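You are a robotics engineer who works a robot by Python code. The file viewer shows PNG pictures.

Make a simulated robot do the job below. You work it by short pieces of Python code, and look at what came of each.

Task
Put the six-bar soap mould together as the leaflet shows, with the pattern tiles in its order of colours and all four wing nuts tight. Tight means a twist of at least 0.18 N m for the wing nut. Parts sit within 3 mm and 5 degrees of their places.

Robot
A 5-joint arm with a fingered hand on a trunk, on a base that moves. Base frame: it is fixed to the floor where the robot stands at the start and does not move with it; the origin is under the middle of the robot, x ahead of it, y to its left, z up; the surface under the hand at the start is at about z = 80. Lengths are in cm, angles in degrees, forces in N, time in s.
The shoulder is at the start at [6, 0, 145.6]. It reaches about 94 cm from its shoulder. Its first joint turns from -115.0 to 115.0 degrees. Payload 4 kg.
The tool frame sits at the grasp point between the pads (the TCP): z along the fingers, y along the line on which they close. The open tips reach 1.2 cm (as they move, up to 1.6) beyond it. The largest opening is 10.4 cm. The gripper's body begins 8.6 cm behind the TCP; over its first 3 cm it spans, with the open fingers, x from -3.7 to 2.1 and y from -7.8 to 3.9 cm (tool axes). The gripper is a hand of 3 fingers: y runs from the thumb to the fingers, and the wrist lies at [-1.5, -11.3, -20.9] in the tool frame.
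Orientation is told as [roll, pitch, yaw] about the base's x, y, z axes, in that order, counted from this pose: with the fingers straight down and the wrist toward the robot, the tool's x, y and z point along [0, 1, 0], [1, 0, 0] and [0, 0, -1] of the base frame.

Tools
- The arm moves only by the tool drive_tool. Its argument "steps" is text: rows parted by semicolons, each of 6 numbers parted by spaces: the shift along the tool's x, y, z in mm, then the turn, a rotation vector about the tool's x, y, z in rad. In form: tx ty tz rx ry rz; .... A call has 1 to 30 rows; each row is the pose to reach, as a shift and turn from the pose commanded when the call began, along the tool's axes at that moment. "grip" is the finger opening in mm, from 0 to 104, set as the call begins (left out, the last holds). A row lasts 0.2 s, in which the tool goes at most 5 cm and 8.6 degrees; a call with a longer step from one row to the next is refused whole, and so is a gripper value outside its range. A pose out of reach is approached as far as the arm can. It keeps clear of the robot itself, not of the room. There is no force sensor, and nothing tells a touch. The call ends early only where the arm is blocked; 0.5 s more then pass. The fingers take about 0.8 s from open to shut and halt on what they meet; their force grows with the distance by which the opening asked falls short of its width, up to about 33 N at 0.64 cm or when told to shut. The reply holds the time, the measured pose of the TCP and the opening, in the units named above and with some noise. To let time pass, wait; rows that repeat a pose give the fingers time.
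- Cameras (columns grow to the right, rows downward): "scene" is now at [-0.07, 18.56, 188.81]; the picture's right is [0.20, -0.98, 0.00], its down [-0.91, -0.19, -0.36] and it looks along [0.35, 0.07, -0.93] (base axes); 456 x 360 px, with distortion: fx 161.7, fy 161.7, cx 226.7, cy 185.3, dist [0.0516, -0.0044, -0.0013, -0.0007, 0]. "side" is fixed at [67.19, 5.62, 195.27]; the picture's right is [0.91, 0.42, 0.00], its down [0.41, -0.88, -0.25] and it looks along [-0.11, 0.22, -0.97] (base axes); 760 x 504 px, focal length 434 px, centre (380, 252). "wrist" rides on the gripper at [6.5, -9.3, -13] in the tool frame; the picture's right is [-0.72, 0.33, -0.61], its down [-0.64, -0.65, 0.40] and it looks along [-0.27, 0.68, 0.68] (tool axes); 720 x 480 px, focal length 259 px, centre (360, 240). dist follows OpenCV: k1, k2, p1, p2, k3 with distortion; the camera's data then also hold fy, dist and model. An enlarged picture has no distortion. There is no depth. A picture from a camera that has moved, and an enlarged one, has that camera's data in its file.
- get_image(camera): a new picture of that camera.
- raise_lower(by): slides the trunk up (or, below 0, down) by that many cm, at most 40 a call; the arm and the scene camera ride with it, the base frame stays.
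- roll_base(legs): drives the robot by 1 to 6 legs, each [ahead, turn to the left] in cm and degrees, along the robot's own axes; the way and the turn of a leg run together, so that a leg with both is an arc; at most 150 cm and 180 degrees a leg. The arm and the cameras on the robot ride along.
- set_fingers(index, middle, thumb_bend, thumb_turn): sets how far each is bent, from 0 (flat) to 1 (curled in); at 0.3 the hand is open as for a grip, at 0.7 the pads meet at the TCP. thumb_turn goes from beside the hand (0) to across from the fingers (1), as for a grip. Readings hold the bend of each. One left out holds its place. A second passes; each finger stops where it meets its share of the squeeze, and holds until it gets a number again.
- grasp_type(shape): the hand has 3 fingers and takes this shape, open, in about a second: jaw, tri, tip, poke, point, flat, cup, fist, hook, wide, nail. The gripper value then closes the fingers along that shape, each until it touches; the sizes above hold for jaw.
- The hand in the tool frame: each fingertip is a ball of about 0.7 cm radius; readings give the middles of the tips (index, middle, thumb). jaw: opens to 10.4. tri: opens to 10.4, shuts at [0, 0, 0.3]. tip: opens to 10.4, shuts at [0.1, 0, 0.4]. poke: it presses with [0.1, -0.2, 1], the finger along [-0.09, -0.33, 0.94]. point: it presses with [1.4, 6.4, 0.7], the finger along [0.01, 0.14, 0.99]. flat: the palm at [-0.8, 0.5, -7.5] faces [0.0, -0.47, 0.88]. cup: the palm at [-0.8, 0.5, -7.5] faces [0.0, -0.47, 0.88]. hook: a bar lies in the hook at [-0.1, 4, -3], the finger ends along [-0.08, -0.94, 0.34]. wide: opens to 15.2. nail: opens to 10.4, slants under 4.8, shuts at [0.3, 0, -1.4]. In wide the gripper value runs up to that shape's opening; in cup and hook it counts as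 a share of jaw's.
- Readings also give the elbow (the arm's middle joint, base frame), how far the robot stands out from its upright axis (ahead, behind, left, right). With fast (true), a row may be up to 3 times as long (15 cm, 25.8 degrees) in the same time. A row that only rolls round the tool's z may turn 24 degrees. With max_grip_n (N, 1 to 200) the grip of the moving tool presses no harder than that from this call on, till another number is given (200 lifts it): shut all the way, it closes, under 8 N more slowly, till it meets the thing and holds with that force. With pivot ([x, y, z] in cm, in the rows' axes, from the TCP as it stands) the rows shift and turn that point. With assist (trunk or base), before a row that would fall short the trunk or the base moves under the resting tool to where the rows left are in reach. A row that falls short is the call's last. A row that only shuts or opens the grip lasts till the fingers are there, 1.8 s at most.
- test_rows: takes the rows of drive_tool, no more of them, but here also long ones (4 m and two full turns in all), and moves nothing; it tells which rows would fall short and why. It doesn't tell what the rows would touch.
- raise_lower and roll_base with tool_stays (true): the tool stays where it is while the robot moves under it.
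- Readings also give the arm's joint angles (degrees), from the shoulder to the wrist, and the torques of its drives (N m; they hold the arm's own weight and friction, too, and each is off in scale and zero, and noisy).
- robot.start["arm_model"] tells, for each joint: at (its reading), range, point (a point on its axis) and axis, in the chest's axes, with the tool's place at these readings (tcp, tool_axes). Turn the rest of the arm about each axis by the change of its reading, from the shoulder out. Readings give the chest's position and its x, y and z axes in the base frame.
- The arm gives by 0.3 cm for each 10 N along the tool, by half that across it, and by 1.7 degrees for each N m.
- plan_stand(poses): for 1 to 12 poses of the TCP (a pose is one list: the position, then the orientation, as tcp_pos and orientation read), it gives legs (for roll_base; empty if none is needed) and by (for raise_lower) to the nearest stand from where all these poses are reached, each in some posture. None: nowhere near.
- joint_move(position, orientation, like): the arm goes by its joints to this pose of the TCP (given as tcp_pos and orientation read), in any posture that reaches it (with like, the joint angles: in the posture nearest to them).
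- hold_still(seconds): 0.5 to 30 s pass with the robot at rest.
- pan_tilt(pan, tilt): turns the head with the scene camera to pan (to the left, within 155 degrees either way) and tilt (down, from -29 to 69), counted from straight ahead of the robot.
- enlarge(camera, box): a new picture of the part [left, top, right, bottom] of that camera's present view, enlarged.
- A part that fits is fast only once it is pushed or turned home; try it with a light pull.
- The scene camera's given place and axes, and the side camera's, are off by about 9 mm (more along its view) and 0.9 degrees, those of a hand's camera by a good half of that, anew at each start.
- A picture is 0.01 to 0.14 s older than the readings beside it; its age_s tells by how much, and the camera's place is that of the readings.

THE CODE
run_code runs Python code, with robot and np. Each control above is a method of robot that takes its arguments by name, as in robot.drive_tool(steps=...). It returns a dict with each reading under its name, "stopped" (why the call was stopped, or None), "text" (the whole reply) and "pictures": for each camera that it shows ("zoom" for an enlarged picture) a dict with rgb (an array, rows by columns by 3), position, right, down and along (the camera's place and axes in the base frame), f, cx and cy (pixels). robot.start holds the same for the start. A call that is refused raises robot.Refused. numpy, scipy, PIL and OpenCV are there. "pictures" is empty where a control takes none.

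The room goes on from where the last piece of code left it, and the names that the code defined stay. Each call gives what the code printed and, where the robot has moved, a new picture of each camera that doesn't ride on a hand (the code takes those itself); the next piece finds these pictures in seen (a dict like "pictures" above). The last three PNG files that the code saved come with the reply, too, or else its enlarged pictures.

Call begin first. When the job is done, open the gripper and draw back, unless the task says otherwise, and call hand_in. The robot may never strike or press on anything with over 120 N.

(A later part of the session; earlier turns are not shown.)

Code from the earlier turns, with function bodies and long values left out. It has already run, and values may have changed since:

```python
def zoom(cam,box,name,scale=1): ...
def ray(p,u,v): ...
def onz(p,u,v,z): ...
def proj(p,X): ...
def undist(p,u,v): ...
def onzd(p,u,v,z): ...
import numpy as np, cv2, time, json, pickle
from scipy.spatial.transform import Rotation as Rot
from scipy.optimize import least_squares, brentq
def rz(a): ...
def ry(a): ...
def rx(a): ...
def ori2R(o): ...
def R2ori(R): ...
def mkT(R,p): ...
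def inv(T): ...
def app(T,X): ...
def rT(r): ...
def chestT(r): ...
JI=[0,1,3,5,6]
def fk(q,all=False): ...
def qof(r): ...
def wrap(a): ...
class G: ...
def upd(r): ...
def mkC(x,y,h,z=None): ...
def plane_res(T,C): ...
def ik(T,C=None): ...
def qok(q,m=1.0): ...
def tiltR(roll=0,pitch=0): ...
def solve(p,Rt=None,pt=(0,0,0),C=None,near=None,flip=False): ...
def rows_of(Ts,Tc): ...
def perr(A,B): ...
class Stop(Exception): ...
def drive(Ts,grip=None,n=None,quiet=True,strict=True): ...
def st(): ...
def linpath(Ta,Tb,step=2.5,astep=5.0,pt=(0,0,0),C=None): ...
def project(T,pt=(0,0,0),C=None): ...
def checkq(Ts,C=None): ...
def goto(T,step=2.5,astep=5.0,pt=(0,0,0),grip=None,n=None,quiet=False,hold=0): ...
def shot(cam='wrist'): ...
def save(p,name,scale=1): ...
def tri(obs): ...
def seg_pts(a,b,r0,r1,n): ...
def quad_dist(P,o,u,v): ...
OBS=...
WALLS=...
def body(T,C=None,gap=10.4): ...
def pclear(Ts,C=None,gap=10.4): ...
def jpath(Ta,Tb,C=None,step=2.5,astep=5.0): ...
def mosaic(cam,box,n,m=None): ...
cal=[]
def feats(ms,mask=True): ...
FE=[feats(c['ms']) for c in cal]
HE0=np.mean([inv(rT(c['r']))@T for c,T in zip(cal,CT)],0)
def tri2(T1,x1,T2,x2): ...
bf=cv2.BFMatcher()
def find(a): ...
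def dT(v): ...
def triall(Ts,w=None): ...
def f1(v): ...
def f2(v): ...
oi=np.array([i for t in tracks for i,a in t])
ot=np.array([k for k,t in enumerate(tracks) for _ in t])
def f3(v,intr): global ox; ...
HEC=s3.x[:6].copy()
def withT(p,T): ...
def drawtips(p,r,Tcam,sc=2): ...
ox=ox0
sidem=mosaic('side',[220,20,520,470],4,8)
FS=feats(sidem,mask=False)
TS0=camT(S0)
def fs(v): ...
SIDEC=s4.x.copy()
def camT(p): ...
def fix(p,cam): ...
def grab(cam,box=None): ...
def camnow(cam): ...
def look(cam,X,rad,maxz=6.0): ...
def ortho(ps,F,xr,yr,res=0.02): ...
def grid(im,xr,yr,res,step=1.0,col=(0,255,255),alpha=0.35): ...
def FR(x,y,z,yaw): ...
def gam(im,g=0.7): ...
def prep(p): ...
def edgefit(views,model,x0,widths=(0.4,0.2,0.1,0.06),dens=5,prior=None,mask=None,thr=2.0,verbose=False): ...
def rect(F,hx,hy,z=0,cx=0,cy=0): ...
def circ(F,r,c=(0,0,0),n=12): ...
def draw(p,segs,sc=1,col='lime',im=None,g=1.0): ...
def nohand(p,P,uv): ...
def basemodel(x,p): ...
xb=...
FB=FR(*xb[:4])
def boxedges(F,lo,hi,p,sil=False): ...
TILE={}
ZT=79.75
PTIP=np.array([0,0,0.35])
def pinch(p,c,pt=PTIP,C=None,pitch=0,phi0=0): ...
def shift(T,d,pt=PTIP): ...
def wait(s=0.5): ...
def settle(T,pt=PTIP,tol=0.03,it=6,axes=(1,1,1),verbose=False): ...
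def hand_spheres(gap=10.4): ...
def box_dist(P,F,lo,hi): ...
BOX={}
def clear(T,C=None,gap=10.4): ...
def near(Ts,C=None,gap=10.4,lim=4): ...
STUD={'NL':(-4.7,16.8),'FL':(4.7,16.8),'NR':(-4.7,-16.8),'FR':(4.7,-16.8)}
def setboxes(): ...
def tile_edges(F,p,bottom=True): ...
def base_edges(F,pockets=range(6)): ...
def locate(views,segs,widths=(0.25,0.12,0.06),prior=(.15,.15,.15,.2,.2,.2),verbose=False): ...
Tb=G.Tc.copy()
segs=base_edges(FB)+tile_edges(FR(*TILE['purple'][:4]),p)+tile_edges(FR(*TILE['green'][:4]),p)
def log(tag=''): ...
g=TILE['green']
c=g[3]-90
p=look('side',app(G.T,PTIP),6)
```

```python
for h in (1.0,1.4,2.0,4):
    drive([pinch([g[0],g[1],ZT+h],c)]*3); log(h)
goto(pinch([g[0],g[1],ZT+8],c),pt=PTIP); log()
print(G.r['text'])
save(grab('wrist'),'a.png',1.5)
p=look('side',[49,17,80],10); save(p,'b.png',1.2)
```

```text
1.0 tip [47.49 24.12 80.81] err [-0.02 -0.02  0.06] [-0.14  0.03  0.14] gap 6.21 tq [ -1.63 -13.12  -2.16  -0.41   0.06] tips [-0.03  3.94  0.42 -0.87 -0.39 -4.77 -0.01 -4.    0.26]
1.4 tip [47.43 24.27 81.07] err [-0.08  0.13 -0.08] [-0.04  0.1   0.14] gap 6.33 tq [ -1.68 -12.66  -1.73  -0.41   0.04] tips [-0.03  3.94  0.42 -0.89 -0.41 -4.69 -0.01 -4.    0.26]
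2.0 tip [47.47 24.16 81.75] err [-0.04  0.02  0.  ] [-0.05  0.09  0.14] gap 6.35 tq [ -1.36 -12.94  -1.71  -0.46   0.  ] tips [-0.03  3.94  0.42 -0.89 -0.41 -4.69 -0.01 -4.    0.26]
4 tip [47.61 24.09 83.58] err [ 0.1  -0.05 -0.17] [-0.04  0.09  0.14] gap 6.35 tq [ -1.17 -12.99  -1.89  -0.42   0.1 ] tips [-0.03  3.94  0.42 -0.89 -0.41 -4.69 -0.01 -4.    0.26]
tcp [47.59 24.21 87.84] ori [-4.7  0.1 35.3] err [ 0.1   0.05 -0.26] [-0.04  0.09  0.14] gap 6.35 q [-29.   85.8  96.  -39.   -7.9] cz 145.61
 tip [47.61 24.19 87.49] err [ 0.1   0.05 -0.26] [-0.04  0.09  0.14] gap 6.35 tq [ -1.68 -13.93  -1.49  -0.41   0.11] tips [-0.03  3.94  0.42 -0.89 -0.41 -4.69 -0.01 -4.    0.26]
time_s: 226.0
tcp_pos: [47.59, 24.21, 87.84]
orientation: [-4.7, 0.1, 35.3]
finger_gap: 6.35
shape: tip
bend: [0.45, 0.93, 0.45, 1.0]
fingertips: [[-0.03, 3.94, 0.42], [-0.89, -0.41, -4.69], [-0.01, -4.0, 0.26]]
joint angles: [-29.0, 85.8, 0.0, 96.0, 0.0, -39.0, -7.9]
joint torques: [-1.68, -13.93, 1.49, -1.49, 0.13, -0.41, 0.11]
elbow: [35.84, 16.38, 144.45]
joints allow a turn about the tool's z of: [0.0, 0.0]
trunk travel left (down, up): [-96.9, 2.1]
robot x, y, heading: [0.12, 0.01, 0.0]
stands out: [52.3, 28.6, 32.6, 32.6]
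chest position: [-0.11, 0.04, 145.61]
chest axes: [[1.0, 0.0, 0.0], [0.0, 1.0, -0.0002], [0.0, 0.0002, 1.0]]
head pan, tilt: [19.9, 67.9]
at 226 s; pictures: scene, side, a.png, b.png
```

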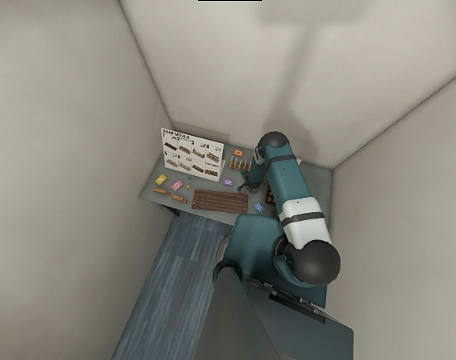

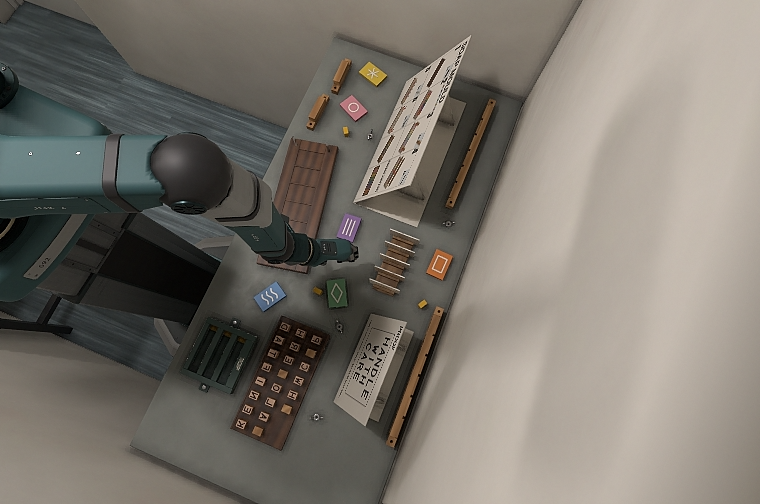

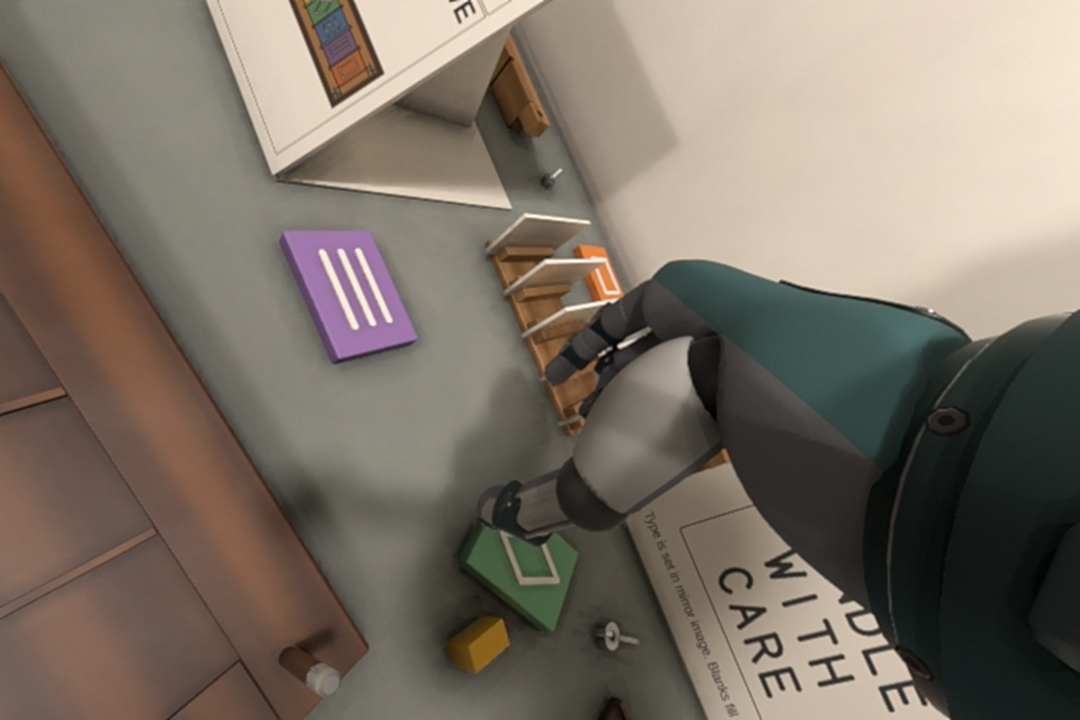

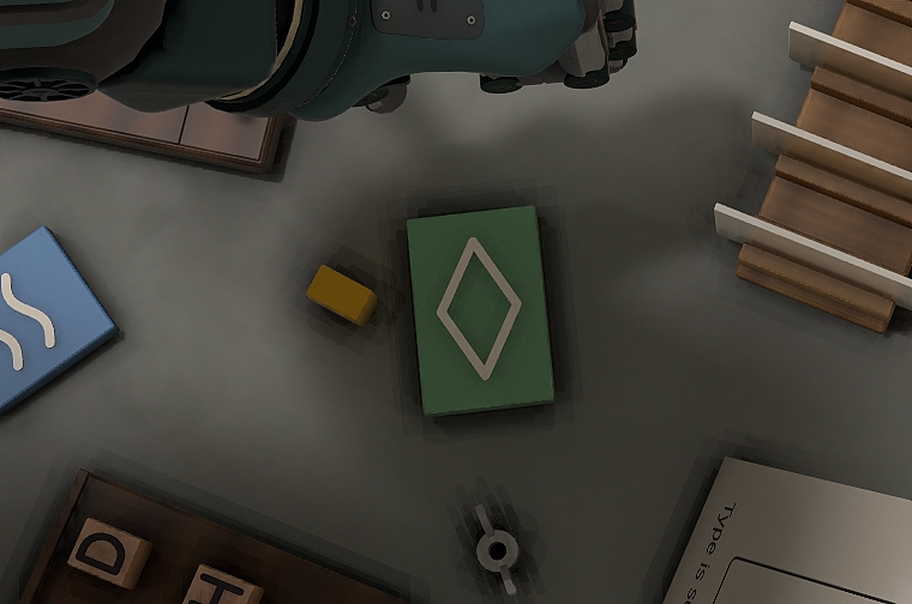

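```python
goto(solve([40,25,100]),grip=100,quiet=True)
poses2=[([38,25,99],55,0),([38,28,99],-55,0),([30,30,100],0,45),([42,25,100],0,-35),([32,32,101],45,35),([30,36,101],-45,35),([40,22,100],45,-25),([40,28,100],-40,-25),([28,38,102],0,60),([34,30,92],0,0)]
Tp=G.Tc; ok=[]
for p_,ro,pi in poses2:
    T=solve(p_,tiltR(ro,pi),flip=pi>37); 
    try:
        Ts=jpath(Tp,T); o=all(qok(ik(x)) for x in Ts); nr=near(Ts,lim=7)
        print(p_,ro,pi,ik(T),o,nr)
        if o and min(list(nr.values())+[9])>3: Tp=T; ok.append(T)
    except Exception as e: print(p_,e)
print(len(ok))
```

```text
[38, 25, 99] 55 0 [-32.48  89.15 120.68 -92.56  67.15] True {}
[38, 28, 99] -55 0 [-44.68  82.97 121.47 -87.17 -67.15] True {}
[30, 30, 100] 0 45 [-48.97  65.81  99.24  22.95  -0.03] True {}
[42, 25, 100] 0 -35 [-32.73  85.8  119.05 -96.84   0.  ] True {'studFR': 6.9}
[32, 32, 101] 45 35 [-46.35  70.21 128.13 -54.46 100.71] True {}
[30, 36, 101] -45 35 [ -61.15   65.89  124.2   -46.21 -100.7 ] True {}
[40, 22, 100] 45 -25 [ -27.91   93.61  118.19 -106.87   41.55] True {}
[40, 28, 100] -40 -25 [-40.63  85.73 118.81 -97.07 -37.64] True {}
[28, 38, 102] 0 60 [-57.84  76.47  70.35  56.17  -0.01] True {'leaf': 5.1, 'base': 5.1, 'table': 6.6}
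[34, 30, 92] 0 0 [-44.76  79.17 113.74 -49.91   0.01] True {'base': 5.1}
10
at 228 s; pictures: scene, side
```

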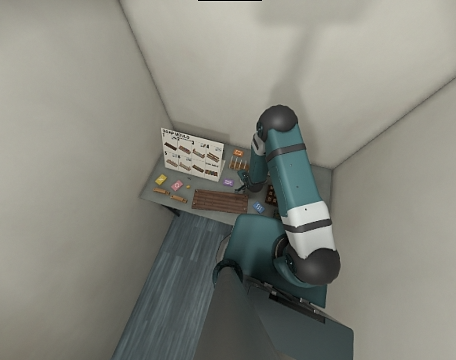

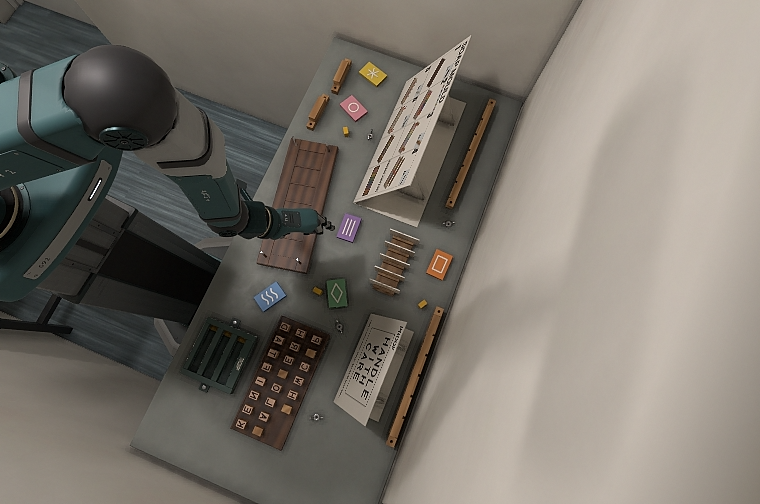

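```python
for T in ok:
    Ts=jpath(G.Tc,T); drive(Ts); wait(0.6); st()
    full=shot(); ms=mosaic('wrist',[0,0,480,480],2,3)
    cal.append(dict(r={k:v for k,v in G.r.items() if k!='pictures'},Tc=G.Tc.copy(),full=full,ms=ms))
drive(jpath(G.Tc,solve([36,25,100])))
FE=FE[:10]+[feats(c['ms']) for c in cal[10:]]
CT=[camT(c['full']) for c in cal]; N=len(cal)
CTc=[T@dT(HEC) for T in CT]
pairs=[]
for i in range(N):
    for j in range(i+1,N):
        if len(FE[i][0])<5 or len(FE[j][0])<5: continue
        for a,b in bf.knnMatch(FE[i][1],FE[j][1],k=2):
            if a.distance<0.78*b.distance:
                X,e,s=tri2(CTc[i],FE[i][0][a.queryIdx],CTc[j],FE[j][0][a.trainIdx])
                if e<0.35 and s.min()>10 and 78<X[2]<110 and 10<X[0]<85: pairs.append((i,a.queryIdx,j,a.trainIdx,X))
par={}
for i,a,j,b,X in pairs: par[find((i,a))]=find((j,b))
tr={}
for k in list(par): tr.setdefault(find(k),[]).append(k)
tracks=[t for t in tr.values() if len(set(i for i,_ in t))==len(t) and len(t)>=4]
def setobs():
    global oi,ot,ox
    oi=np.array([i for t in tracks for i,a in t]); ot=np.array([k for k,t in enumerate(tracks) for _ in t]); ox=np.array([FE[i][0][a] for t in tracks for i,a in t])
setobs(); print(len(tracks),np.bincount(oi))
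def Tsof(v): return [rT(c['r'])@dT(v[6+6*i:12+6*i])@HE0@dT(v[:6]) for i,c in enumerate(cal)]
def f4(v,sc):
    e=triall(Tsof(v))[1].ravel(); e=np.sign(e)*np.sqrt(np.log1p((e/sc)**2))
    return np.r_[e,(v[6:].reshape(-1,6)/np.array([.06,.06,.06,.1,.1,.1])).ravel()]
HE0=mkT(Rot.from_matrix(HE0[:3,:3]).as_matrix(),HE0[:3,3])
v=np.r_[HEC,np.zeros(6*N)]
t=time.time()
s5=least_squares(f4,v,args=(0.5,),max_nfev=12); print(s5.x[:6])
_,e=triall(Tsof(s5.x)); bad=set(ot[np.linalg.norm(e,axis=1)>0.5]); tracks=[t_ for k,t_ in enumerate(tracks) if k not in bad]; setobs(); print(len(tracks),np.bincount(oi))
s5=least_squares(f4,s5.x,args=(0.2,),max_nfev=15); print(s5.x[:6],np.sqrt(np.diag(np.linalg.inv(s5.jac.T@s5.jac)))[:6]); print(s5.x[6:].reshape(-1,6)); print(time.time()-t)
print('cam in tool old',(HE0@dT(HEC))[:3,3],'new',(HE0@dT(s5.x[:6]))[:3,3])
```

```text
tcp [38.03 24.99 99.07] ori [ 54.8   0.  -14.7] err [ 0.03 -0.01  0.07] [-0.19  0.05  0.21] gap 9.75 q [-32.6  89.1 120.8 -92.4  67. ] cz 145.61
tcp [37.95 28.15 99.02] ori [-54.8   0.1  92.1] err [-0.05  0.15  0.02] [-0.11  0.2   0.04] gap 9.75 q [-44.8  82.9 121.7 -87.3 -67. ] cz 145.61
tcp [ 30.19  30.15 100.11] ori [-0.1 45.  48.9] err [0.19 0.15 0.11] [-0.05 -0.05 -0.03] gap 9.75 q [-49.1  65.7  99.3  23.    0.1] cz 145.61
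tcp [ 41.99  25.2  100.  ] ori [  0.  -35.   32.9] err [-0.01  0.2   0.  ] [ 0.   -0.    0.18] gap 9.71 q [-32.9  85.9 119.  -96.9   0. ] cz 145.61
tcp [ 32.05  31.96 100.96] ori [ 45.   34.9 -26.8] err [ 0.05 -0.04 -0.04] [-0.05 -0.09  0.19] gap 9.71 q [-46.4  70.3 128.2 -54.6 100.6] cz 145.61
tcp [ 29.98  36.13 100.96] ori [-44.8  34.9 134.7] err [-0.02  0.13 -0.04] [-0.04  0.19  0.11] gap 9.71 q [ -61.3   65.9  124.   -45.8 -100.4] cz 145.61
tcp [40.05 22.12 99.98] ori [ 45.  -24.9  -7.7] err [ 0.05  0.12 -0.02] [0.01 0.1  0.15] gap 9.71 q [ -28.2   93.7  118.2 -106.9   41.6] cz 145.61
tcp [ 39.84  28.11 100.12] ori [-40.  -24.8  73.3] err [-0.16  0.11  0.12] [-0.19  0.06  0.11] gap 9.71 q [-40.8  85.6 119.1 -97.1 -37.7] cz 145.61
tcp [ 27.92  38.08 102.08] ori [-0.2 59.9 57.9] err [-0.08  0.08  0.08] [ 0.03 -0.14  0.22] gap 9.71 q [-58.1  76.   71.2  55.6   0.1] cz 145.61
tcp [33.96 29.77 92.13] ori [-0.1  0.1 44.7] err [-0.04 -0.23  0.13] [-0.14  0.   -0.05] gap 9.71 q [-44.7  79.  114.3 -50.1   0. ] cz 145.61
1306 [505 161 678 223 679 168 289 630  56 599 736 239  91 646 478 377 617 456  20 593]
[-0.01  0.29 -0.96 -0.29 -0.43 -0.24]
1052 [392 116 578 180 555 130 224 500  48 491 611 180  69 523 383 294 516 353  12 503]
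[-0.01  0.28 -0.96 -0.3  -0.43 -0.25] [0.02 0.02 0.04 0.03 0.03 0.05]
[[-0.06  0.13  0.    0.06 -0.13  0.1 ]
 [-0.    0.03  0.04  0.05 -0.02 -0.03]
 [ 0.04 -0.01  0.04 -0.   -0.14  0.04]
 [-0.06 -0.02 -0.13 -0.13 -0.08 -0.11]
 [ 0.06 -0.01  0.06  0.02 -0.03 -0.06]
 [ 0.11  0.07 -0.01 -0.05  0.03 -0.08]
 [-0.11  0.09 -0.06 -0.12 -0.03 -0.1 ]
 [ 0.05 -0.03 -0.05  0.02  0.1  -0.03]
 [ 0.02 -0.04  0.01  0.03 -0.01 -0.05]
 [-0.08 -0.02 -0.02  0.02  0.08 -0.03]
 [-0.04 -0.03  0.06  0.05 -0.1   0.03]
 [ 0.01 -0.13 -0.05 -0.08 -0.1   0.14]
 [ 0.04 -0.02  0.07  0.09  0.07 -0.02]
 [-0.08  0.02 -0.01 -0.03 -0.03  0.  ]
 [ 0.05  0.   -0.01  0.02  0.01  0.06]
 [ 0.02  0.01 -0.01  0.02  0.12  0.06]
 [ 0.04 -0.04 -0.02  0.05  0.04 -0.05]
 [-0.06 -0.05  0.08 -0.06  0.03  0.04]
 [ 0.   -0.02  0.03  0.    0.09  0.03]
 [ 0.02  0.06 -0.02  0.05  0.09  0.05]]
26.350035429000854
cam in tool old [  6.66 -10.08 -13.3 ] new [  6.6  -10.14 -13.47]
at 293 s; pictures: scene, side, 511_zoom.png, 512_zoom.png, 513_zoom.png
```

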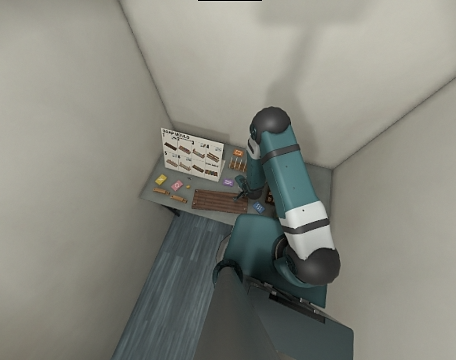

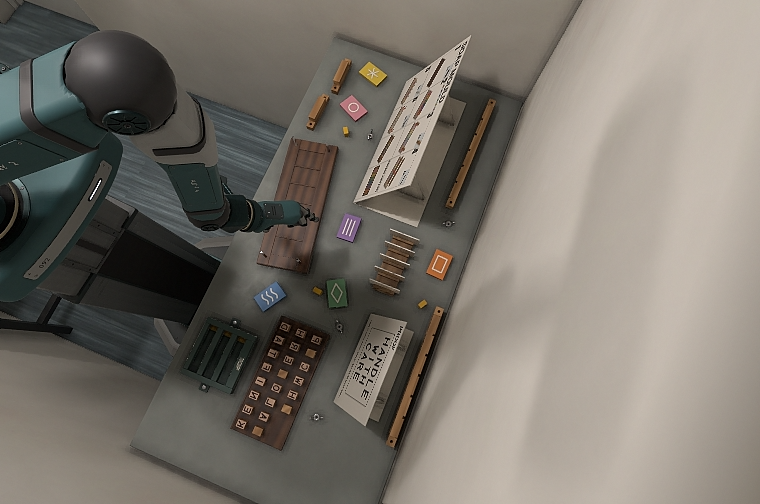

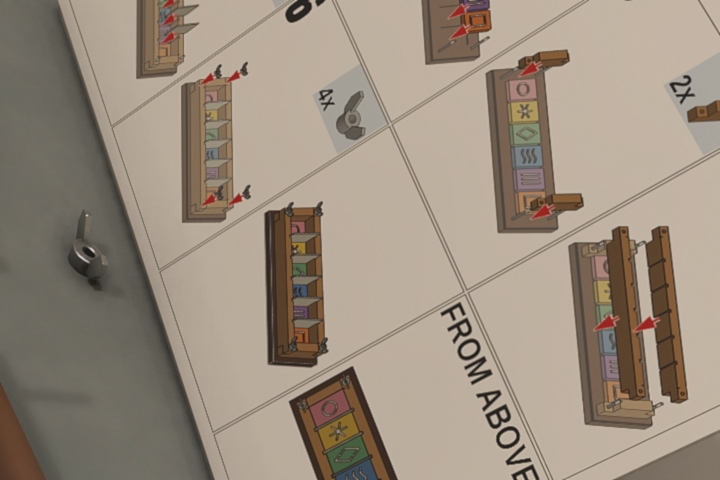

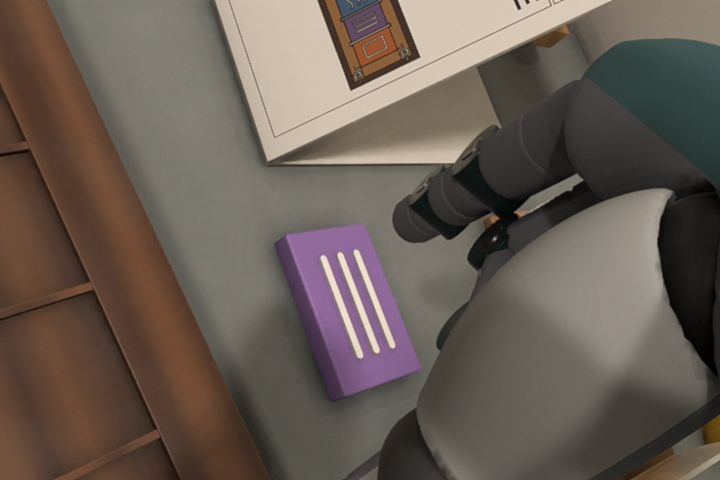

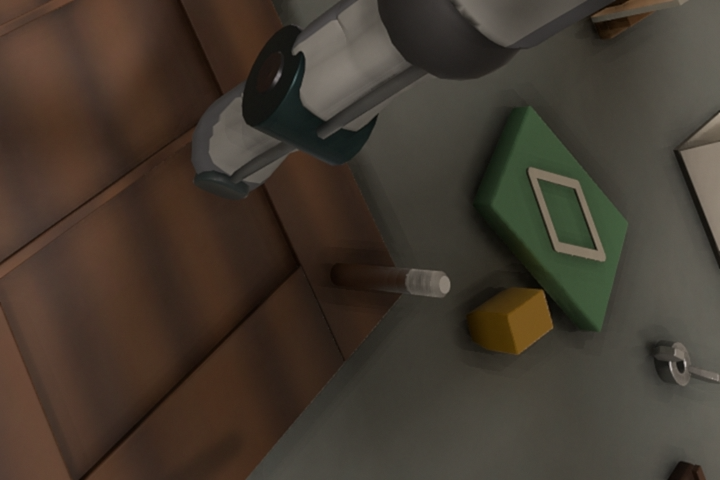

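```python
HEC=s5.x[:6].copy(); CT2=Tsof(s5.x)
WV=[[withT(dict(p,rgb=np.asarray(p['rgb']).astype(np.uint8)),T) for p in c['ms']] for c,T in zip(cal,CT2)]
wv=[p for i,v in enumerate(WV) for p in v if i not in (8,18)]
def inview(vs,X,m=60):
    return [p for p in vs if (np.asarray(X)-p['position'])@p['along']>3 and (lambda uv:(-m<uv[0]<p['rgb'].shape[1]+m and -m<uv[1]<p['rgb'].shape[0]+m))(proj(p,X))]
x0=xb.copy(); x0[2]+=0.17
xb=edgefit(wv,basemodel,x0,widths=(0.15,0.08,0.05),dens=1.0,mask=nohand,verbose=True); print(np.round(xb,3).tolist())
FB=FR(*xb[:4]); setboxes()
def fittile(vs,x0,widths=(0.25,0.12,0.06),dims=False):
    F0=FR(*x0[:4])
    def m(x,p):
        F=FR(*x[:4]); c=app(inv(F0),p['position']); hx,hy,th=x[4:7] if dims else (3.65,2.4,0.98)
        S=rect(F,hx,hy); B=rect(F,hx,hy,-th)
        for i,v in enumerate([c[1]<-5,c[0]>6.5,c[1]>5,c[0]<-6.5]):
            if v: S.append(B[i])
        return S
    return edgefit(inview(vs,F0[:3,3]),m,x0 if dims else x0[:4],widths=widths,dens=2,mask=nohand,verbose=True)
for k in ('yellow','pink','purple','blue','orange'):
    x0=TILE[k].copy(); x0[2]+=0.17; TILE[k]=fittile(wv,x0,dims=True); print(k,np.round(TILE[k],3).tolist())
```

```text
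n 2406 med 0.0081 inl 0.94
[29.052, 34.887, 82.06, 13.943, 6.811, 18.786, 3.776, 5.296, 0.256]
n 403 med 0.0074 inl 0.95
yellow [29.675, 81.506, 81.029, -15.869, 3.641, 2.44, 0.985]
n 613 med 0.0061 inl 0.98
pink [29.505, 68.494, 81.053, -23.705, 3.632, 2.411, 1.008]
n 770 med 0.0061 inl 0.98
purple [44.709, 34.644, 81.045, 96.414, 3.631, 2.391, 0.958]
n 154 med 0.0067 inl 1.0
blue [34.254, 8.553, 81.083, 61.851, 3.638, 2.39, 0.947]
n 510 med 0.0076 inl 0.96
orange [71.464, 35.846, 81.05, 90.419, 3.638, 2.433, 0.956]
at 293 s; pictures: none, as the robot has not moved
```

```python
ZT=80.05
def base_edges(F,pockets=range(6)):
    S=rect(F,6.811,18.786)
    for k in pockets: S+=rect(F,3.776,2.52,0,0,(k-2.5)*5.296)
    return S
THX,THY,TTH=3.638,2.392,0.97
def tile_edges(F,p,bottom=True):
    c=app(inv(F),p['position']); S=rect(F,THX,THY); B=rect(F,THX,THY,-TTH)
    if bottom:
        for i,v in enumerate([c[1]<-5,c[0]>6.5,c[1]>5,c[0]<-6.5]):
            if v: S.append(B[i])
    return S
X3,e=triall(CT2)
ps=app(inv(TS0@dT(SIDEC)),X3); ps=ps[:,:2]/ps[:,2:]; obs=[]
for k,t in enumerate(tracks):
    nr=np.where(np.linalg.norm(FS[0]-ps[k],axis=1)*434<6)[0]
    if len(nr)<1: continue
    d=np.min([np.linalg.norm(FS[1][nr]-FE[i][1][a],axis=1) for i,a in t],0); o=np.argsort(d)
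    if d[o[0]]<0.45 and (len(o)<2 or d[o[0]]<0.8*d[o[1]]): obs.append((k,nr[o[0]]))
Xo=X3[[k for k,_ in obs]]; xo=FS[0][[j for _,j in obs]]
s4=least_squares(fs,SIDEC,loss='cauchy',f_scale=1); s4=least_squares(fs,s4.x,loss='cauchy',f_scale=0.15)
e=np.linalg.norm(s4.fun.reshape(-1,2),axis=1); print(s4.x,len(e),(e<0.3).sum())
SIDEC=s4.x.copy()
SM=[fix(p,'side') for p in sidem]
S=np.array(base_edges(FB)+[s for k in ('yellow','pink','purple','blue','orange') for s in tile_edges(FR(*TILE[k][:4]),SM[0])])
Tc_=TS0@dT(SIDEC)
x=edgefit(SM,lambda x,p: app(Tc_@inv(dT(x))@inv(Tc_),S.reshape(-1,3)).reshape(-1,2,3),np.zeros(6),widths=(0.12,0.08),dens=1.5,prior=[.05,.05,.1,.025,.025,.05],verbose=True); print(x)
D=inv(TS0)@Tc_@dT(x); SIDEC=np.r_[D[:3,3],np.degrees(Rot.from_matrix(D[:3,:3]).as_rotvec())]; print(SIDEC)
SM=[fix(p,'side') for p in sidem]
for k in ('yellow','pink','purple','blue','orange'):
    x=edgefit(inview(SM,TILE[k][:3]),lambda x,p: tile_edges(FR(x[0],x[1],ZT+1,x[2]),p),TILE[k][[0,1,3]],widths=(0.15,0.08),dens=3); print(k,x-TILE[k][[0,1,3]])
# end blocks
def end_edges(F,p,d=(5.7,3.65,1.0,1.8,3.6,4.7)):
    L,U,w,h1,h2,hx=d; c=app(inv(F),p['position']); S=rect(F,U,w,h2)
    for s in (-1,1):
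        if s*c[0]>U-1:
            P=app(F,[[s*U,-w,h1],[s*L,-w,h1],[s*L,w,h1],[s*U,w,h1]]); S+=[(P[0],P[1]),(P[1],P[2]),(P[2],P[3]),(P[3],P[0])]
            S+=circ(F,0.37,(s*hx,0,h1),8)
            if s*c[0]>L+2: S.append((app(F,[s*L,-w,0]),app(F,[s*L,w,0])))
        if s*c[1]>w+2: S.append((app(F,[-L,s*w,0]),app(F,[L,s*w,0])))
    return S
ims=[]
for k,(x,y,a) in dict(A=(22.3,75.3,94.3),B=(21.4,61.7,91.7)).items():
    F=FR(x,y,ZT,a)
    for p in (look('side',[x,y,82],7),inview(WV[1],[x,y,82],-40)[0]):
        ims.append(np.array(draw(p,end_edges(F,p)))[:480,:720])
save(np.vstack([np.hstack(ims[:2]),np.hstack(ims[2:])]),'a.png')
```

```text
[ 0.05 -0.38 -0.08 -0.36  0.24 -0.3 ] 78 48
n 564 med 0.0132 inl 0.95
[-0.11  0.02  0.01  0.01  0.05  0.02]
[-0.06 -0.36 -0.06 -0.35  0.29 -0.29]
yellow [ 0.   -0.04  0.02]
pink [ 0.01  0.02 -0.1 ]
purple [ 0.02  0.   -0.07]
blue [ 0.01 -0.01 -0.09]
orange [-0.01 -0.01 -0.15]
Traceback (most recent call last):
  File "code34", line 45, in <module>
    for p in (look('side',[x,y,82],7),inview(WV[1],[x,y,82],-40)[0]):
                                      ~~~~~~~~~~~~~~~~~~~~~~~~~~^^^
IndexError: list index out of range
at 293 s; pictures: 516_zoom.png, 517_zoom.png
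```

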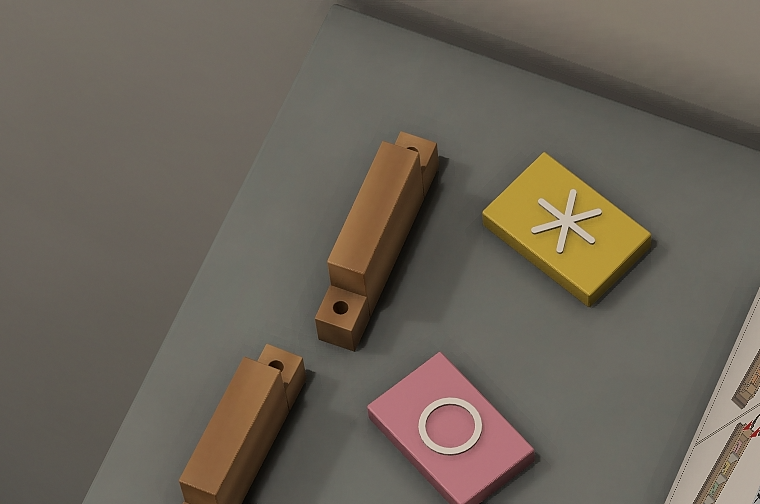

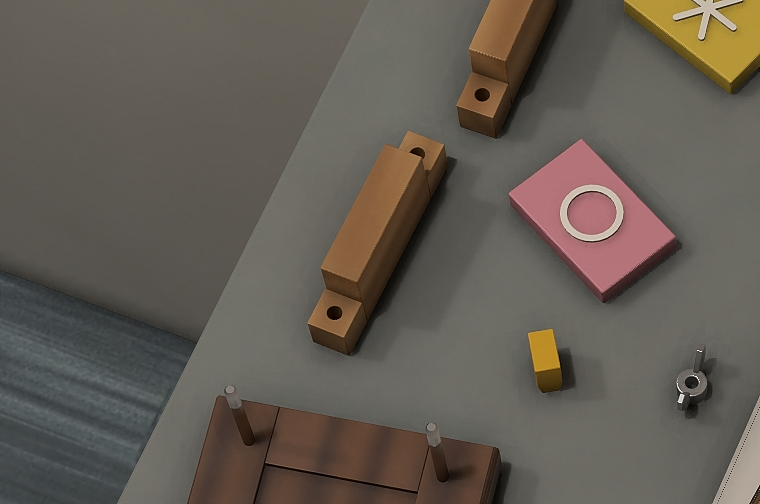

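```python
END={}
for k,(x,y,a) in dict(A=(22.35,75.3,94.3),B=(21.55,61.7,91.7)).items():
    vs=inview(SM+wv,[x,y,82],100)
    xx=edgefit(vs,lambda x,p:end_edges(FR(x[0],x[1],ZT,x[2]),p,x[3:9]),[x,y,a,5.7,3.65,1.0,1.8,3.6,4.7],widths=(0.3,0.2,0.1,0.06),dens=3,mask=nohand,verbose=True)
    print(k,np.round(xx,3).tolist()); END[k]=xx
ims=[]
for k in 'AB':
    x=END[k]; F=FR(x[0],x[1],ZT,x[2]); 
    for p in (look('side',[x[0],x[1],82],7),inview(WV[14]+WV[1]+WV[0],[x[0],x[1],82],-20)[0]):
        ims.append(np.array(draw(p,end_edges(F,p,x[3:9])))[:480,:720])
save(np.vstack([np.hstack(ims[:2]),np.hstack(ims[2:])]),'a.png')
def cyl_edges(F,c,r,z0,z1,p):
    cam=app(inv(F),p['position']); d=cam[:2]-np.array(c); d/=np.linalg.norm(d); n=np.array([-d[1],d[0]])
    return [(app(F,[*(c+s*r*n),z0]),app(F,[*(c+s*r*n),z1])) for s in (-1,1)]
ims=[]
for k,(sx,sy) in STUD.items():
    X=app(FB,[sx,sy*0.995,2.5]); vs=inview(SM+wv,X,-30)
    xx=edgefit(vs,lambda x,p:cyl_edges(FB,x[:2],x[2],0.5,4.6,p),[sx,sy*0.995,0.3],widths=(0.2,0.1,0.05),dens=4,mask=nohand,verbose=True); print(k,np.round(xx,3),len(vs))
    STUD[k]=tuple(xx[:2])
    vs=sorted(vs,key=lambda p:-np.linalg.norm(proj(p,X+[0,0,2])-proj(p,X)))[:2]
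    for p in vs:
        cam=p['position']-X; cam[2]=0; cam/=np.linalg.norm(cam); c0=app(FB,[*xx[:2],0])
        F=mkT(np.array([[0,0,1],np.cross(cam,[0,0,1]),cam]).T,c0)
        ims.append(grid(gam(ortho(p,F,(-0.5,6.5),(-0.9,0.9),0.01)),(-0.5,6.5),(-0.9,0.9),0.01,0.5))
save(np.hstack(ims),'b.png')
```

```text
n 192 med 0.0199 inl 0.69
A [22.239, 75.455, 94.662, 5.662, 3.845, 0.923, 1.695, 3.43, 4.969]
Traceback (most recent call last):
  File "code35", line 4, in <module>
    xx=edgefit(vs,lambda x,p:end_edges(FR(x[0],x[1],ZT,x[2]),p,x[3:9]),[x,y,a,5.7,3.65,1.0,1.8,3.6,4.7],widths=(0.3,0.2,0.1,0.06),dens=3,mask=nohand,verbose=True)
IndexError: index 17 is out of bounds for axis 0 with size 17
at 293 s; pictures: none, as the robot has not moved
```

```python
def end_edges(F,p,d=(5.78,3.7,1.0,1.7,3.45,4.77),F0=None):
    L,U,w,h1,h2,hx=d; c=app(inv(F if F0 is None else F0),p['position']); S=rect(F,U,w,h2)
    for s in (-1,1):
        if s*c[0]>2.7:
            P=app(F,[[s*U,-w,h1],[s*L,-w,h1],[s*L,w,h1],[s*U,w,h1]]); S+=[(P[0],P[1]),(P[1],P[2]),(P[2],P[3])]
            S+=circ(F,0.37,(s*hx,0,h1),8)
            if s*c[0]>8: S.append((app(F,[s*L,-w,0]),app(F,[s*L,w,0])))
        elif c[2]>abs(c[0])*1.5:
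            S.append((app(F,[s*L,-w,h1]),app(F,[s*L,w,h1])))
        if s*c[1]>3: S.append((app(F,[-L,s*w,0]),app(F,[L,s*w,0])))
    return S
END={}
for k,(x,y,a) in dict(A=(22.25,75.3,94.4),B=(21.45,61.7,91.7)).items():
    vs=inview(SM+wv,[x,y,82],100); F0=FR(x,y,ZT,a)
    xx=edgefit(vs,lambda x,p:end_edges(FR(x[0],x[1],ZT,x[2]),p,x[3:9],F0),[x,y,a,5.78,3.7,1.0,1.7,3.45,4.77],widths=(0.3,0.2,0.1,0.06),dens=3,mask=nohand,verbose=True)
    print(k,np.round(xx,3).tolist()); END[k]=xx
ims=[]
for k in 'AB':
    x=END[k]; F=FR(x[0],x[1],ZT,x[2]); 
    for p in (look('side',[x[0],x[1],82],7),inview(WV[14]+WV[1]+WV[0],[x[0],x[1],82],-20)[0]):
        ims.append(np.array(draw(p,end_edges(F,p,x[3:9])))[:480,:720])
save(np.vstack([np.hstack(ims[:2]),np.hstack(ims[2:])]),'a.png')
def cyl_edges(F,c,r,z0,z1,p):
    cam=app(inv(F),p['position']); d=cam[:2]-np.array(c); d/=np.linalg.norm(d); n=np.array([-d[1],d[0]])
    return [(app(F,[*(c+s*r*n),z0]),app(F,[*(c+s*r*n),z1])) for s in (-1,1)]
ims=[]
for k,(sx,sy) in list(STUD.items()):
    X=app(FB,[sx,sy*0.995,2.5]); vs=inview(SM+wv,X,-30)
    xx=edgefit(vs,lambda x,p:cyl_edges(FB,x[:2],x[2],0.5,4.6,p),[sx,sy*0.995,0.3],widths=(0.2,0.1,0.05),dens=4,mask=nohand,verbose=True); print(k,np.round(xx,3),len(vs))
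    STUD[k]=tuple(xx[:2])
    vs=sorted(vs,key=lambda p:-np.linalg.norm(proj(p,X+[0,0,2])-proj(p,X)))[:2]
    for p in vs:
        cam=p['position']-X; cam[2]=0; cam/=np.linalg.norm(cam); c0=app(FB,[*xx[:2],0])
        F=mkT(np.array([[0,0,1],np.cross(cam,[0,0,1]),cam]).T,c0)
        ims.append(grid(gam(ortho(p,F,(-0.5,6.5),(-0.9,0.9),0.01)),(-0.5,6.5),(-0.9,0.9),0.01,0.5))
save(np.hstack(ims),'b.png')
```

```text
n 203 med 0.0144 inl 0.77
A [22.192, 75.555, 94.519, 5.769, 3.641, 0.951, 1.704, 3.229, 5.062]
n 191 med 0.0215 inl 0.78
B [21.285, 61.779, 92.997, 5.904, 3.751, 0.972, 1.73, 3.451, 4.589]
n 238 med 0.006 inl 0.99
NL [-4.72 16.74  0.29] 9
n 363 med 0.008 inl 0.91
FL [ 4.77 16.74  0.29] 16
n 124 med 0.0088 inl 0.94
NR [ -4.73 -16.74   0.29] 6
n 213 med 0.0051 inl 0.96
FR [  4.75 -16.73   0.3 ] 9
at 293 s; pictures: a.png, b.png
```

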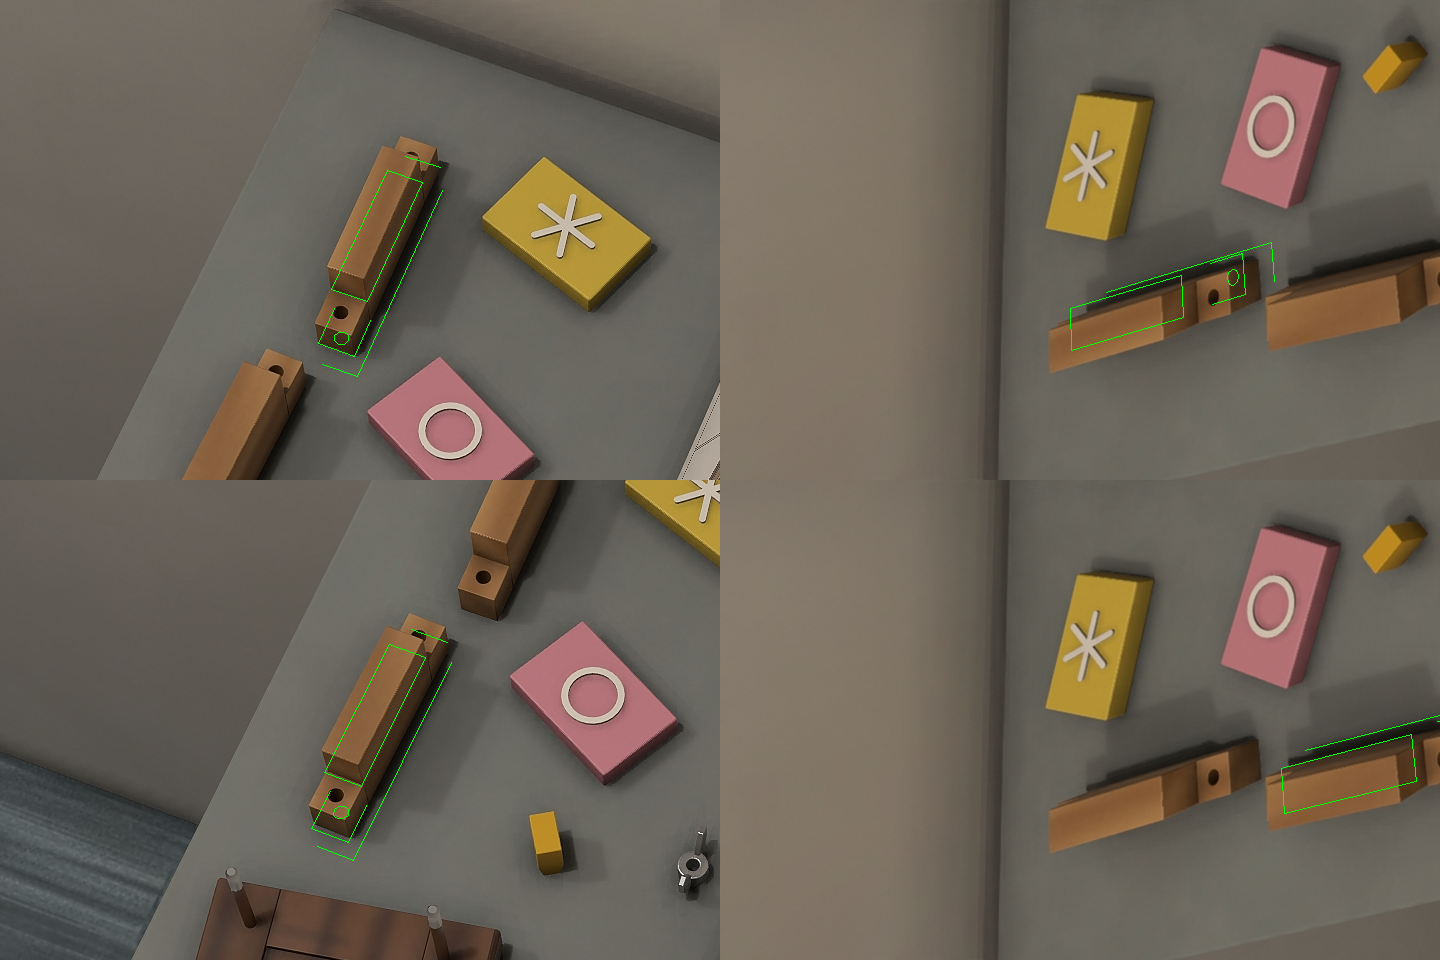

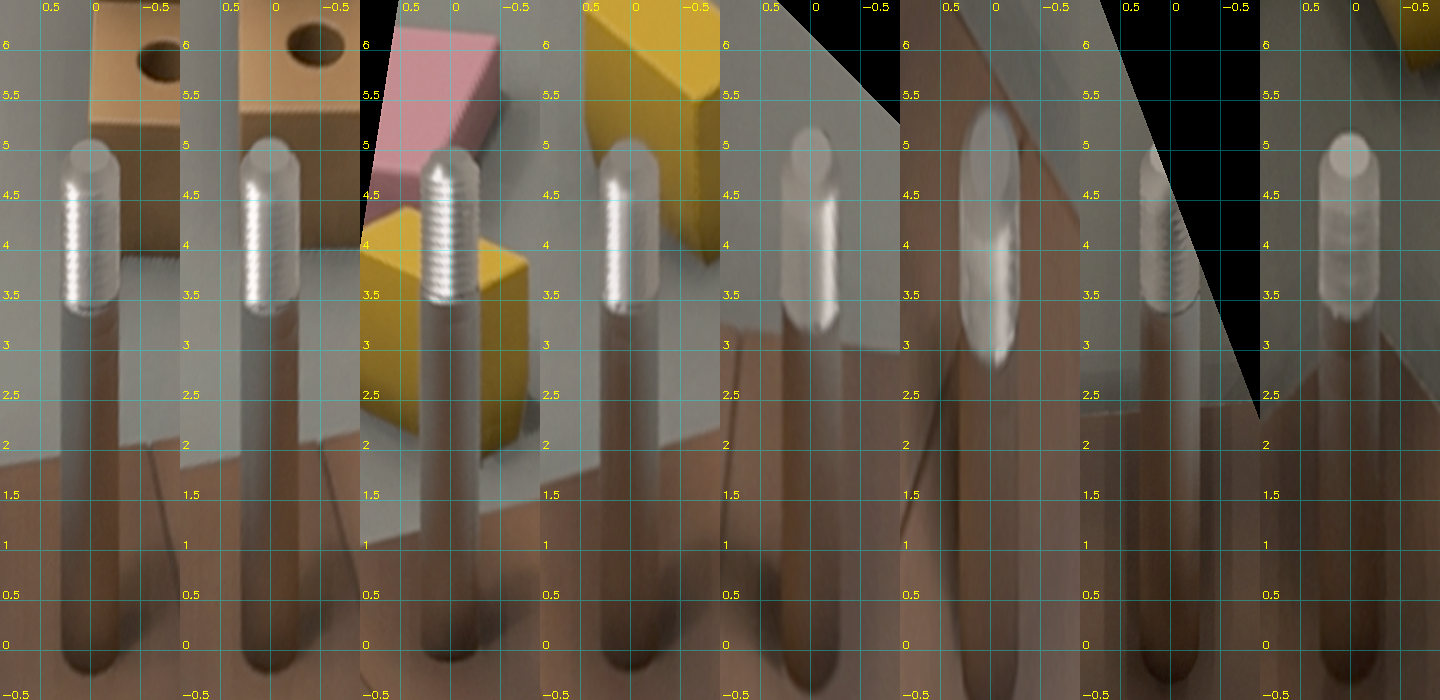

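```python
lib7=r'''
RA=3.4
def room(x,y):
    c,s=np.cos(np.radians(RA)),np.sin(np.radians(RA)); return c*x+s*y,-s*x+c*y
def unroom(u,v):
    c,s=np.cos(np.radians(RA)),np.sin(np.radians(RA)); return c*u-s*v,s*u+c*v
def base_margin(x,y,h):
    u,v=room(x,y); a=np.radians(h-RA)
    col=max(px*np.cos(a)-py*np.sin(a) for px in (0,-20) for py in (-13.5,13.5))
    m={'right':v+38.9-34.5,'left':88.2-v-34.5,'table':17.7-u-col,'t2':np.hypot(max(x+61,0),max(y-4.7,0))-36}
    m['leg']=min(np.hypot(max(19-u,0),v+34),np.hypot(max(19-u,0),83.5-v))-33.5
    return m
def base_now(): return np.array(G.r['robot x, y, heading'],float)
def plan_legs(tgt,cur=None):
    x,y,h=base_now() if cur is None else cur; dx,dy=tgt[0]-x,tgt[1]-y; d=np.hypot(dx,dy); legs=[]
    if d>0.3:
        a=np.degrees(np.arctan2(dy,dx)); opts=[(a,d),(float(wrap(a+180)),-d)]
        opts=[o for o in opts if abs(o[0]-RA)<=103]
        a,d=min(opts,key=lambda o:abs(o[0]-h)+abs(o[0]-(tgt[2] if tgt[2] is not None else o[0])))
        if abs(a-h)>0.3: legs.append([0,float(a-h)]); h=a
        legs.append([float(d),0])
    if tgt[2] is not None and abs(tgt[2]-h)>0.3: legs.append([0,float(tgt[2]-h)])
    return legs
def sim_legs(legs,cur=None):
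    x,y,h=base_now() if cur is None else cur; out=[(x,y,h)]
    for d,a in legs:
        n=int(max(abs(d)/5,abs(a)/10))+1
        for k in range(n):
            hm=np.radians(h+a/n/2); x+=d/n*np.cos(hm); y+=d/n*np.sin(hm); h+=a/n; out.append((x,y,h))
    return out
HELD=[]   # extra spheres (tool frame) of what is held
def swept(legs,q):
    P,R=body(G.C@fk(q),G.C)
    P=app(inv(G.C),P); worst={}
    for x,y,h in sim_legs(legs):
        Q=app(mkC(x,y,h),P); c={}
        for k,qd in OBS.items(): c[k]=np.min(quad_dist(Q,*qd)-R)
        for k,(o,n) in WALLS.items(): c[k]=np.min((Q-o)@np.array(n)-R)
        for k,b in BOX.items(): c[k]=np.min(box_dist(Q,*b)-R)
        c['t2']=np.min(box_dist(Q,np.eye(4),[-200,-50,0],[-60,5,112])-R)
        for k,v in c.items(): worst[k]=min(worst.get(k,99),round(float(v),1))
    return worst
_body0=body
def body(T,C=None,gap=10.4):
    P,R=_body0(T,C,gap)
    if HELD: P=np.vstack([P,app(T,np.array([h[0] for h in HELD]))]); R=np.r_[R,[h[1] for h in HELD]]
    return P,R
def resync(Tl):
    """after a base move: the command rides with the chest"""
    G.Tc=project(G.C@Tl)
def roll(legs,dry=False,minc=3.0):
    if not legs: return
    ms=[base_margin(*p) for p in sim_legs(legs)]; m={k:round(min(x[k] for x in ms),1) for k in ms[0]}
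    q=ik(G.Tc); best=None
    for q1 in sorted(np.r_[q[0],np.arange(-70,101,10)],key=lambda a:abs(a-q[0])):
        qq=q.copy(); qq[0]=q1; w=swept(legs,qq); sc=min(min(w.values()),7)
        if best is None or sc>best[0]+0.5: best=(sc,qq,w)
        if sc>=7: break
    print('legs',np.round(legs,1).tolist(),'base margins',m,'q1',round(best[1][0]),'arm',{k:v for k,v in best[2].items() if v<8})
    if min(m.values())<0.5 or best[0]<minc: raise Stop('base path too tight')
    if dry: return
    if abs(best[1][0]-q[0])>0.5:
        Ts=jpath(G.Tc,G.C@fk(best[1]),step=3.0,astep=6); nr=near(Ts,lim=minc)
        if nr: raise Stop('arm swing too tight %s'%nr)
        drive(Ts)
    Tl=inv(G.C)@G.Tc
    r=upd(robot.roll_base(legs=[[round(a,2),round(b,2)] for a,b in legs]))
    if r['stopped']: print('BASE STOPPED',r['stopped'])
    wait(0.5); resync(Tl); print('base',base_now()); st()
    if r['stopped']: raise Stop(r['stopped'])
def goto_base(x,y,h,**k): roll(plan_legs((x,y,h)),**k)
'''
exec(lib7)
BOX['endA']=(FR(21.7,76.7,ZT,94.5),[-5.8,-1,0],[5.8,1,3.6]); BOX['endB']=(FR(20.9,62.7,ZT,92),[-5.8,-1,0],[5.8,1,3.6]); setboxes()
for k in BOX:
    if k[:4] not in ('base','stud'): BOX[k][0][2,3]=ZT
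wait(); st()
roll([[-6,0],[0,93.4],[20,0]],dry=True)
```

```text
tcp [ 36.11  24.94 100.13] ori [ 0.   0.  37.4] err [ 0.11 -0.06  0.13] [ 0.    0.   -0.07] gap 9.71 q [-37.4  65.6 128.1 -50.7  -0.1] cz 145.61
legs [[-6.0, 0.0], [0.0, 93.4], [20.0, 0.0]] base margins {'right': np.float64(4.4), 'left': np.float64(33.3), 'table': np.float64(10.1), 't2': np.float64(18.7), 'leg': np.float64(5.4)} q1 -37 arm {}
at 293 s; pictures: scene, side
```

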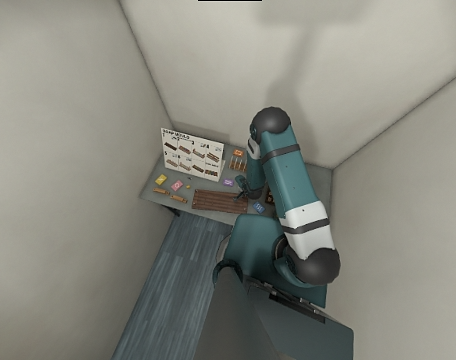

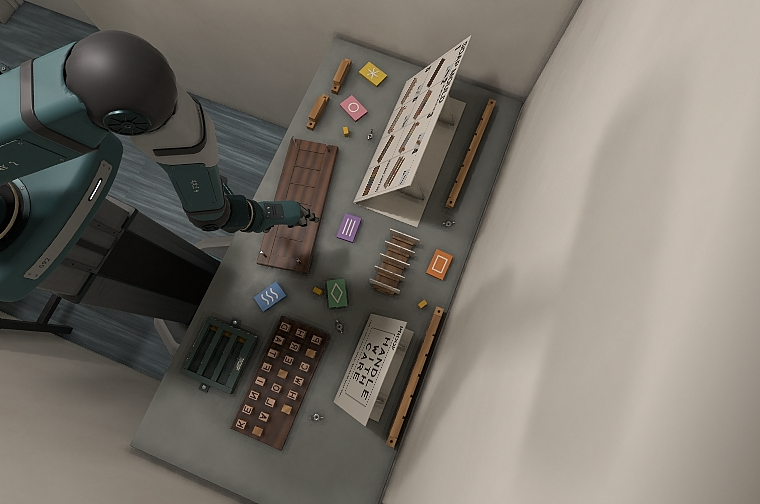

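```python
q=ik(G.Tc); q[0]=30; Ts=jpath(G.Tc,G.C@fk(q)); print(near(Ts,lim=8)); drive(Ts)
roll([[-6,0],[0,93.4],[22,0]])
print(G.r['text'])
T=solve([30,30,98]); Ts=jpath(G.Tc,T); print(ik(T),near(Ts,lim=8))
print(robot.test_rows(steps=rows_of(Ts,G.Tc))['text'])
```

```text
{}
legs [[-6.0, 0.0], [0.0, 93.4], [22.0, 0.0]] base margins {'right': np.float64(4.4), 'left': np.float64(31.3), 'table': np.float64(10.1), 't2': np.float64(18.8), 'leg': np.float64(5.4)} q1 30 arm {}
base [-7.03 21.38 92.6 ]
tcp [ 9.32 62.63 99.97] ori [ 0.  -0.1 62.6] err [-0.04 -0.12 -0.14] [ 0.08 -0.04 -0.02] gap 9.71 q [ 30.   65.8 128.3 -51.2   0. ] cz 145.68
time_s: 304.4
tcp_pos: [9.32, 62.63, 99.97]
orientation: [0.0, -0.1, 62.6]
finger_gap: 9.71
shape: tip
bend: [0.31, 0.93, 0.33, 0.97]
fingertips: [[0.05, 5.73, 0.29], [-0.89, -0.41, -4.69], [-0.04, -5.84, 0.26]]
joint angles: [30.0, 65.8, 0.0, 128.3, 0.0, -51.2, 0.0]
joint torques: [-1.48, -11.44, 1.19, -0.58, 0.11, -0.51, 0.13]
elbow: [7.66, 56.22, 156.14]
trunk travel left (down, up): [-97.0, 2.0]
robot x, y, heading: [-7.03, 21.38, 92.6]
stands out: [46.4, 28.6, 32.6, 32.6]
chest position: [-7.0, 21.42, 145.68]
chest axes: [[-0.0442, 0.999, 0.0002], [-0.999, -0.0442, 0.0], [0.0, -0.0002, 1.0]]
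head pan, tilt: [19.9, 68.0]
[ 90.89  69.88 127.76 -54.64  -0.02] {}
every row is in reach
fingertips at the last pose, as now bent (base frame): [[35.6, 30.0, 97.5], [29.5, 29.0, 102.5], [24.1, 29.7, 97.6]]
at 304 s; pictures: scene, side
```

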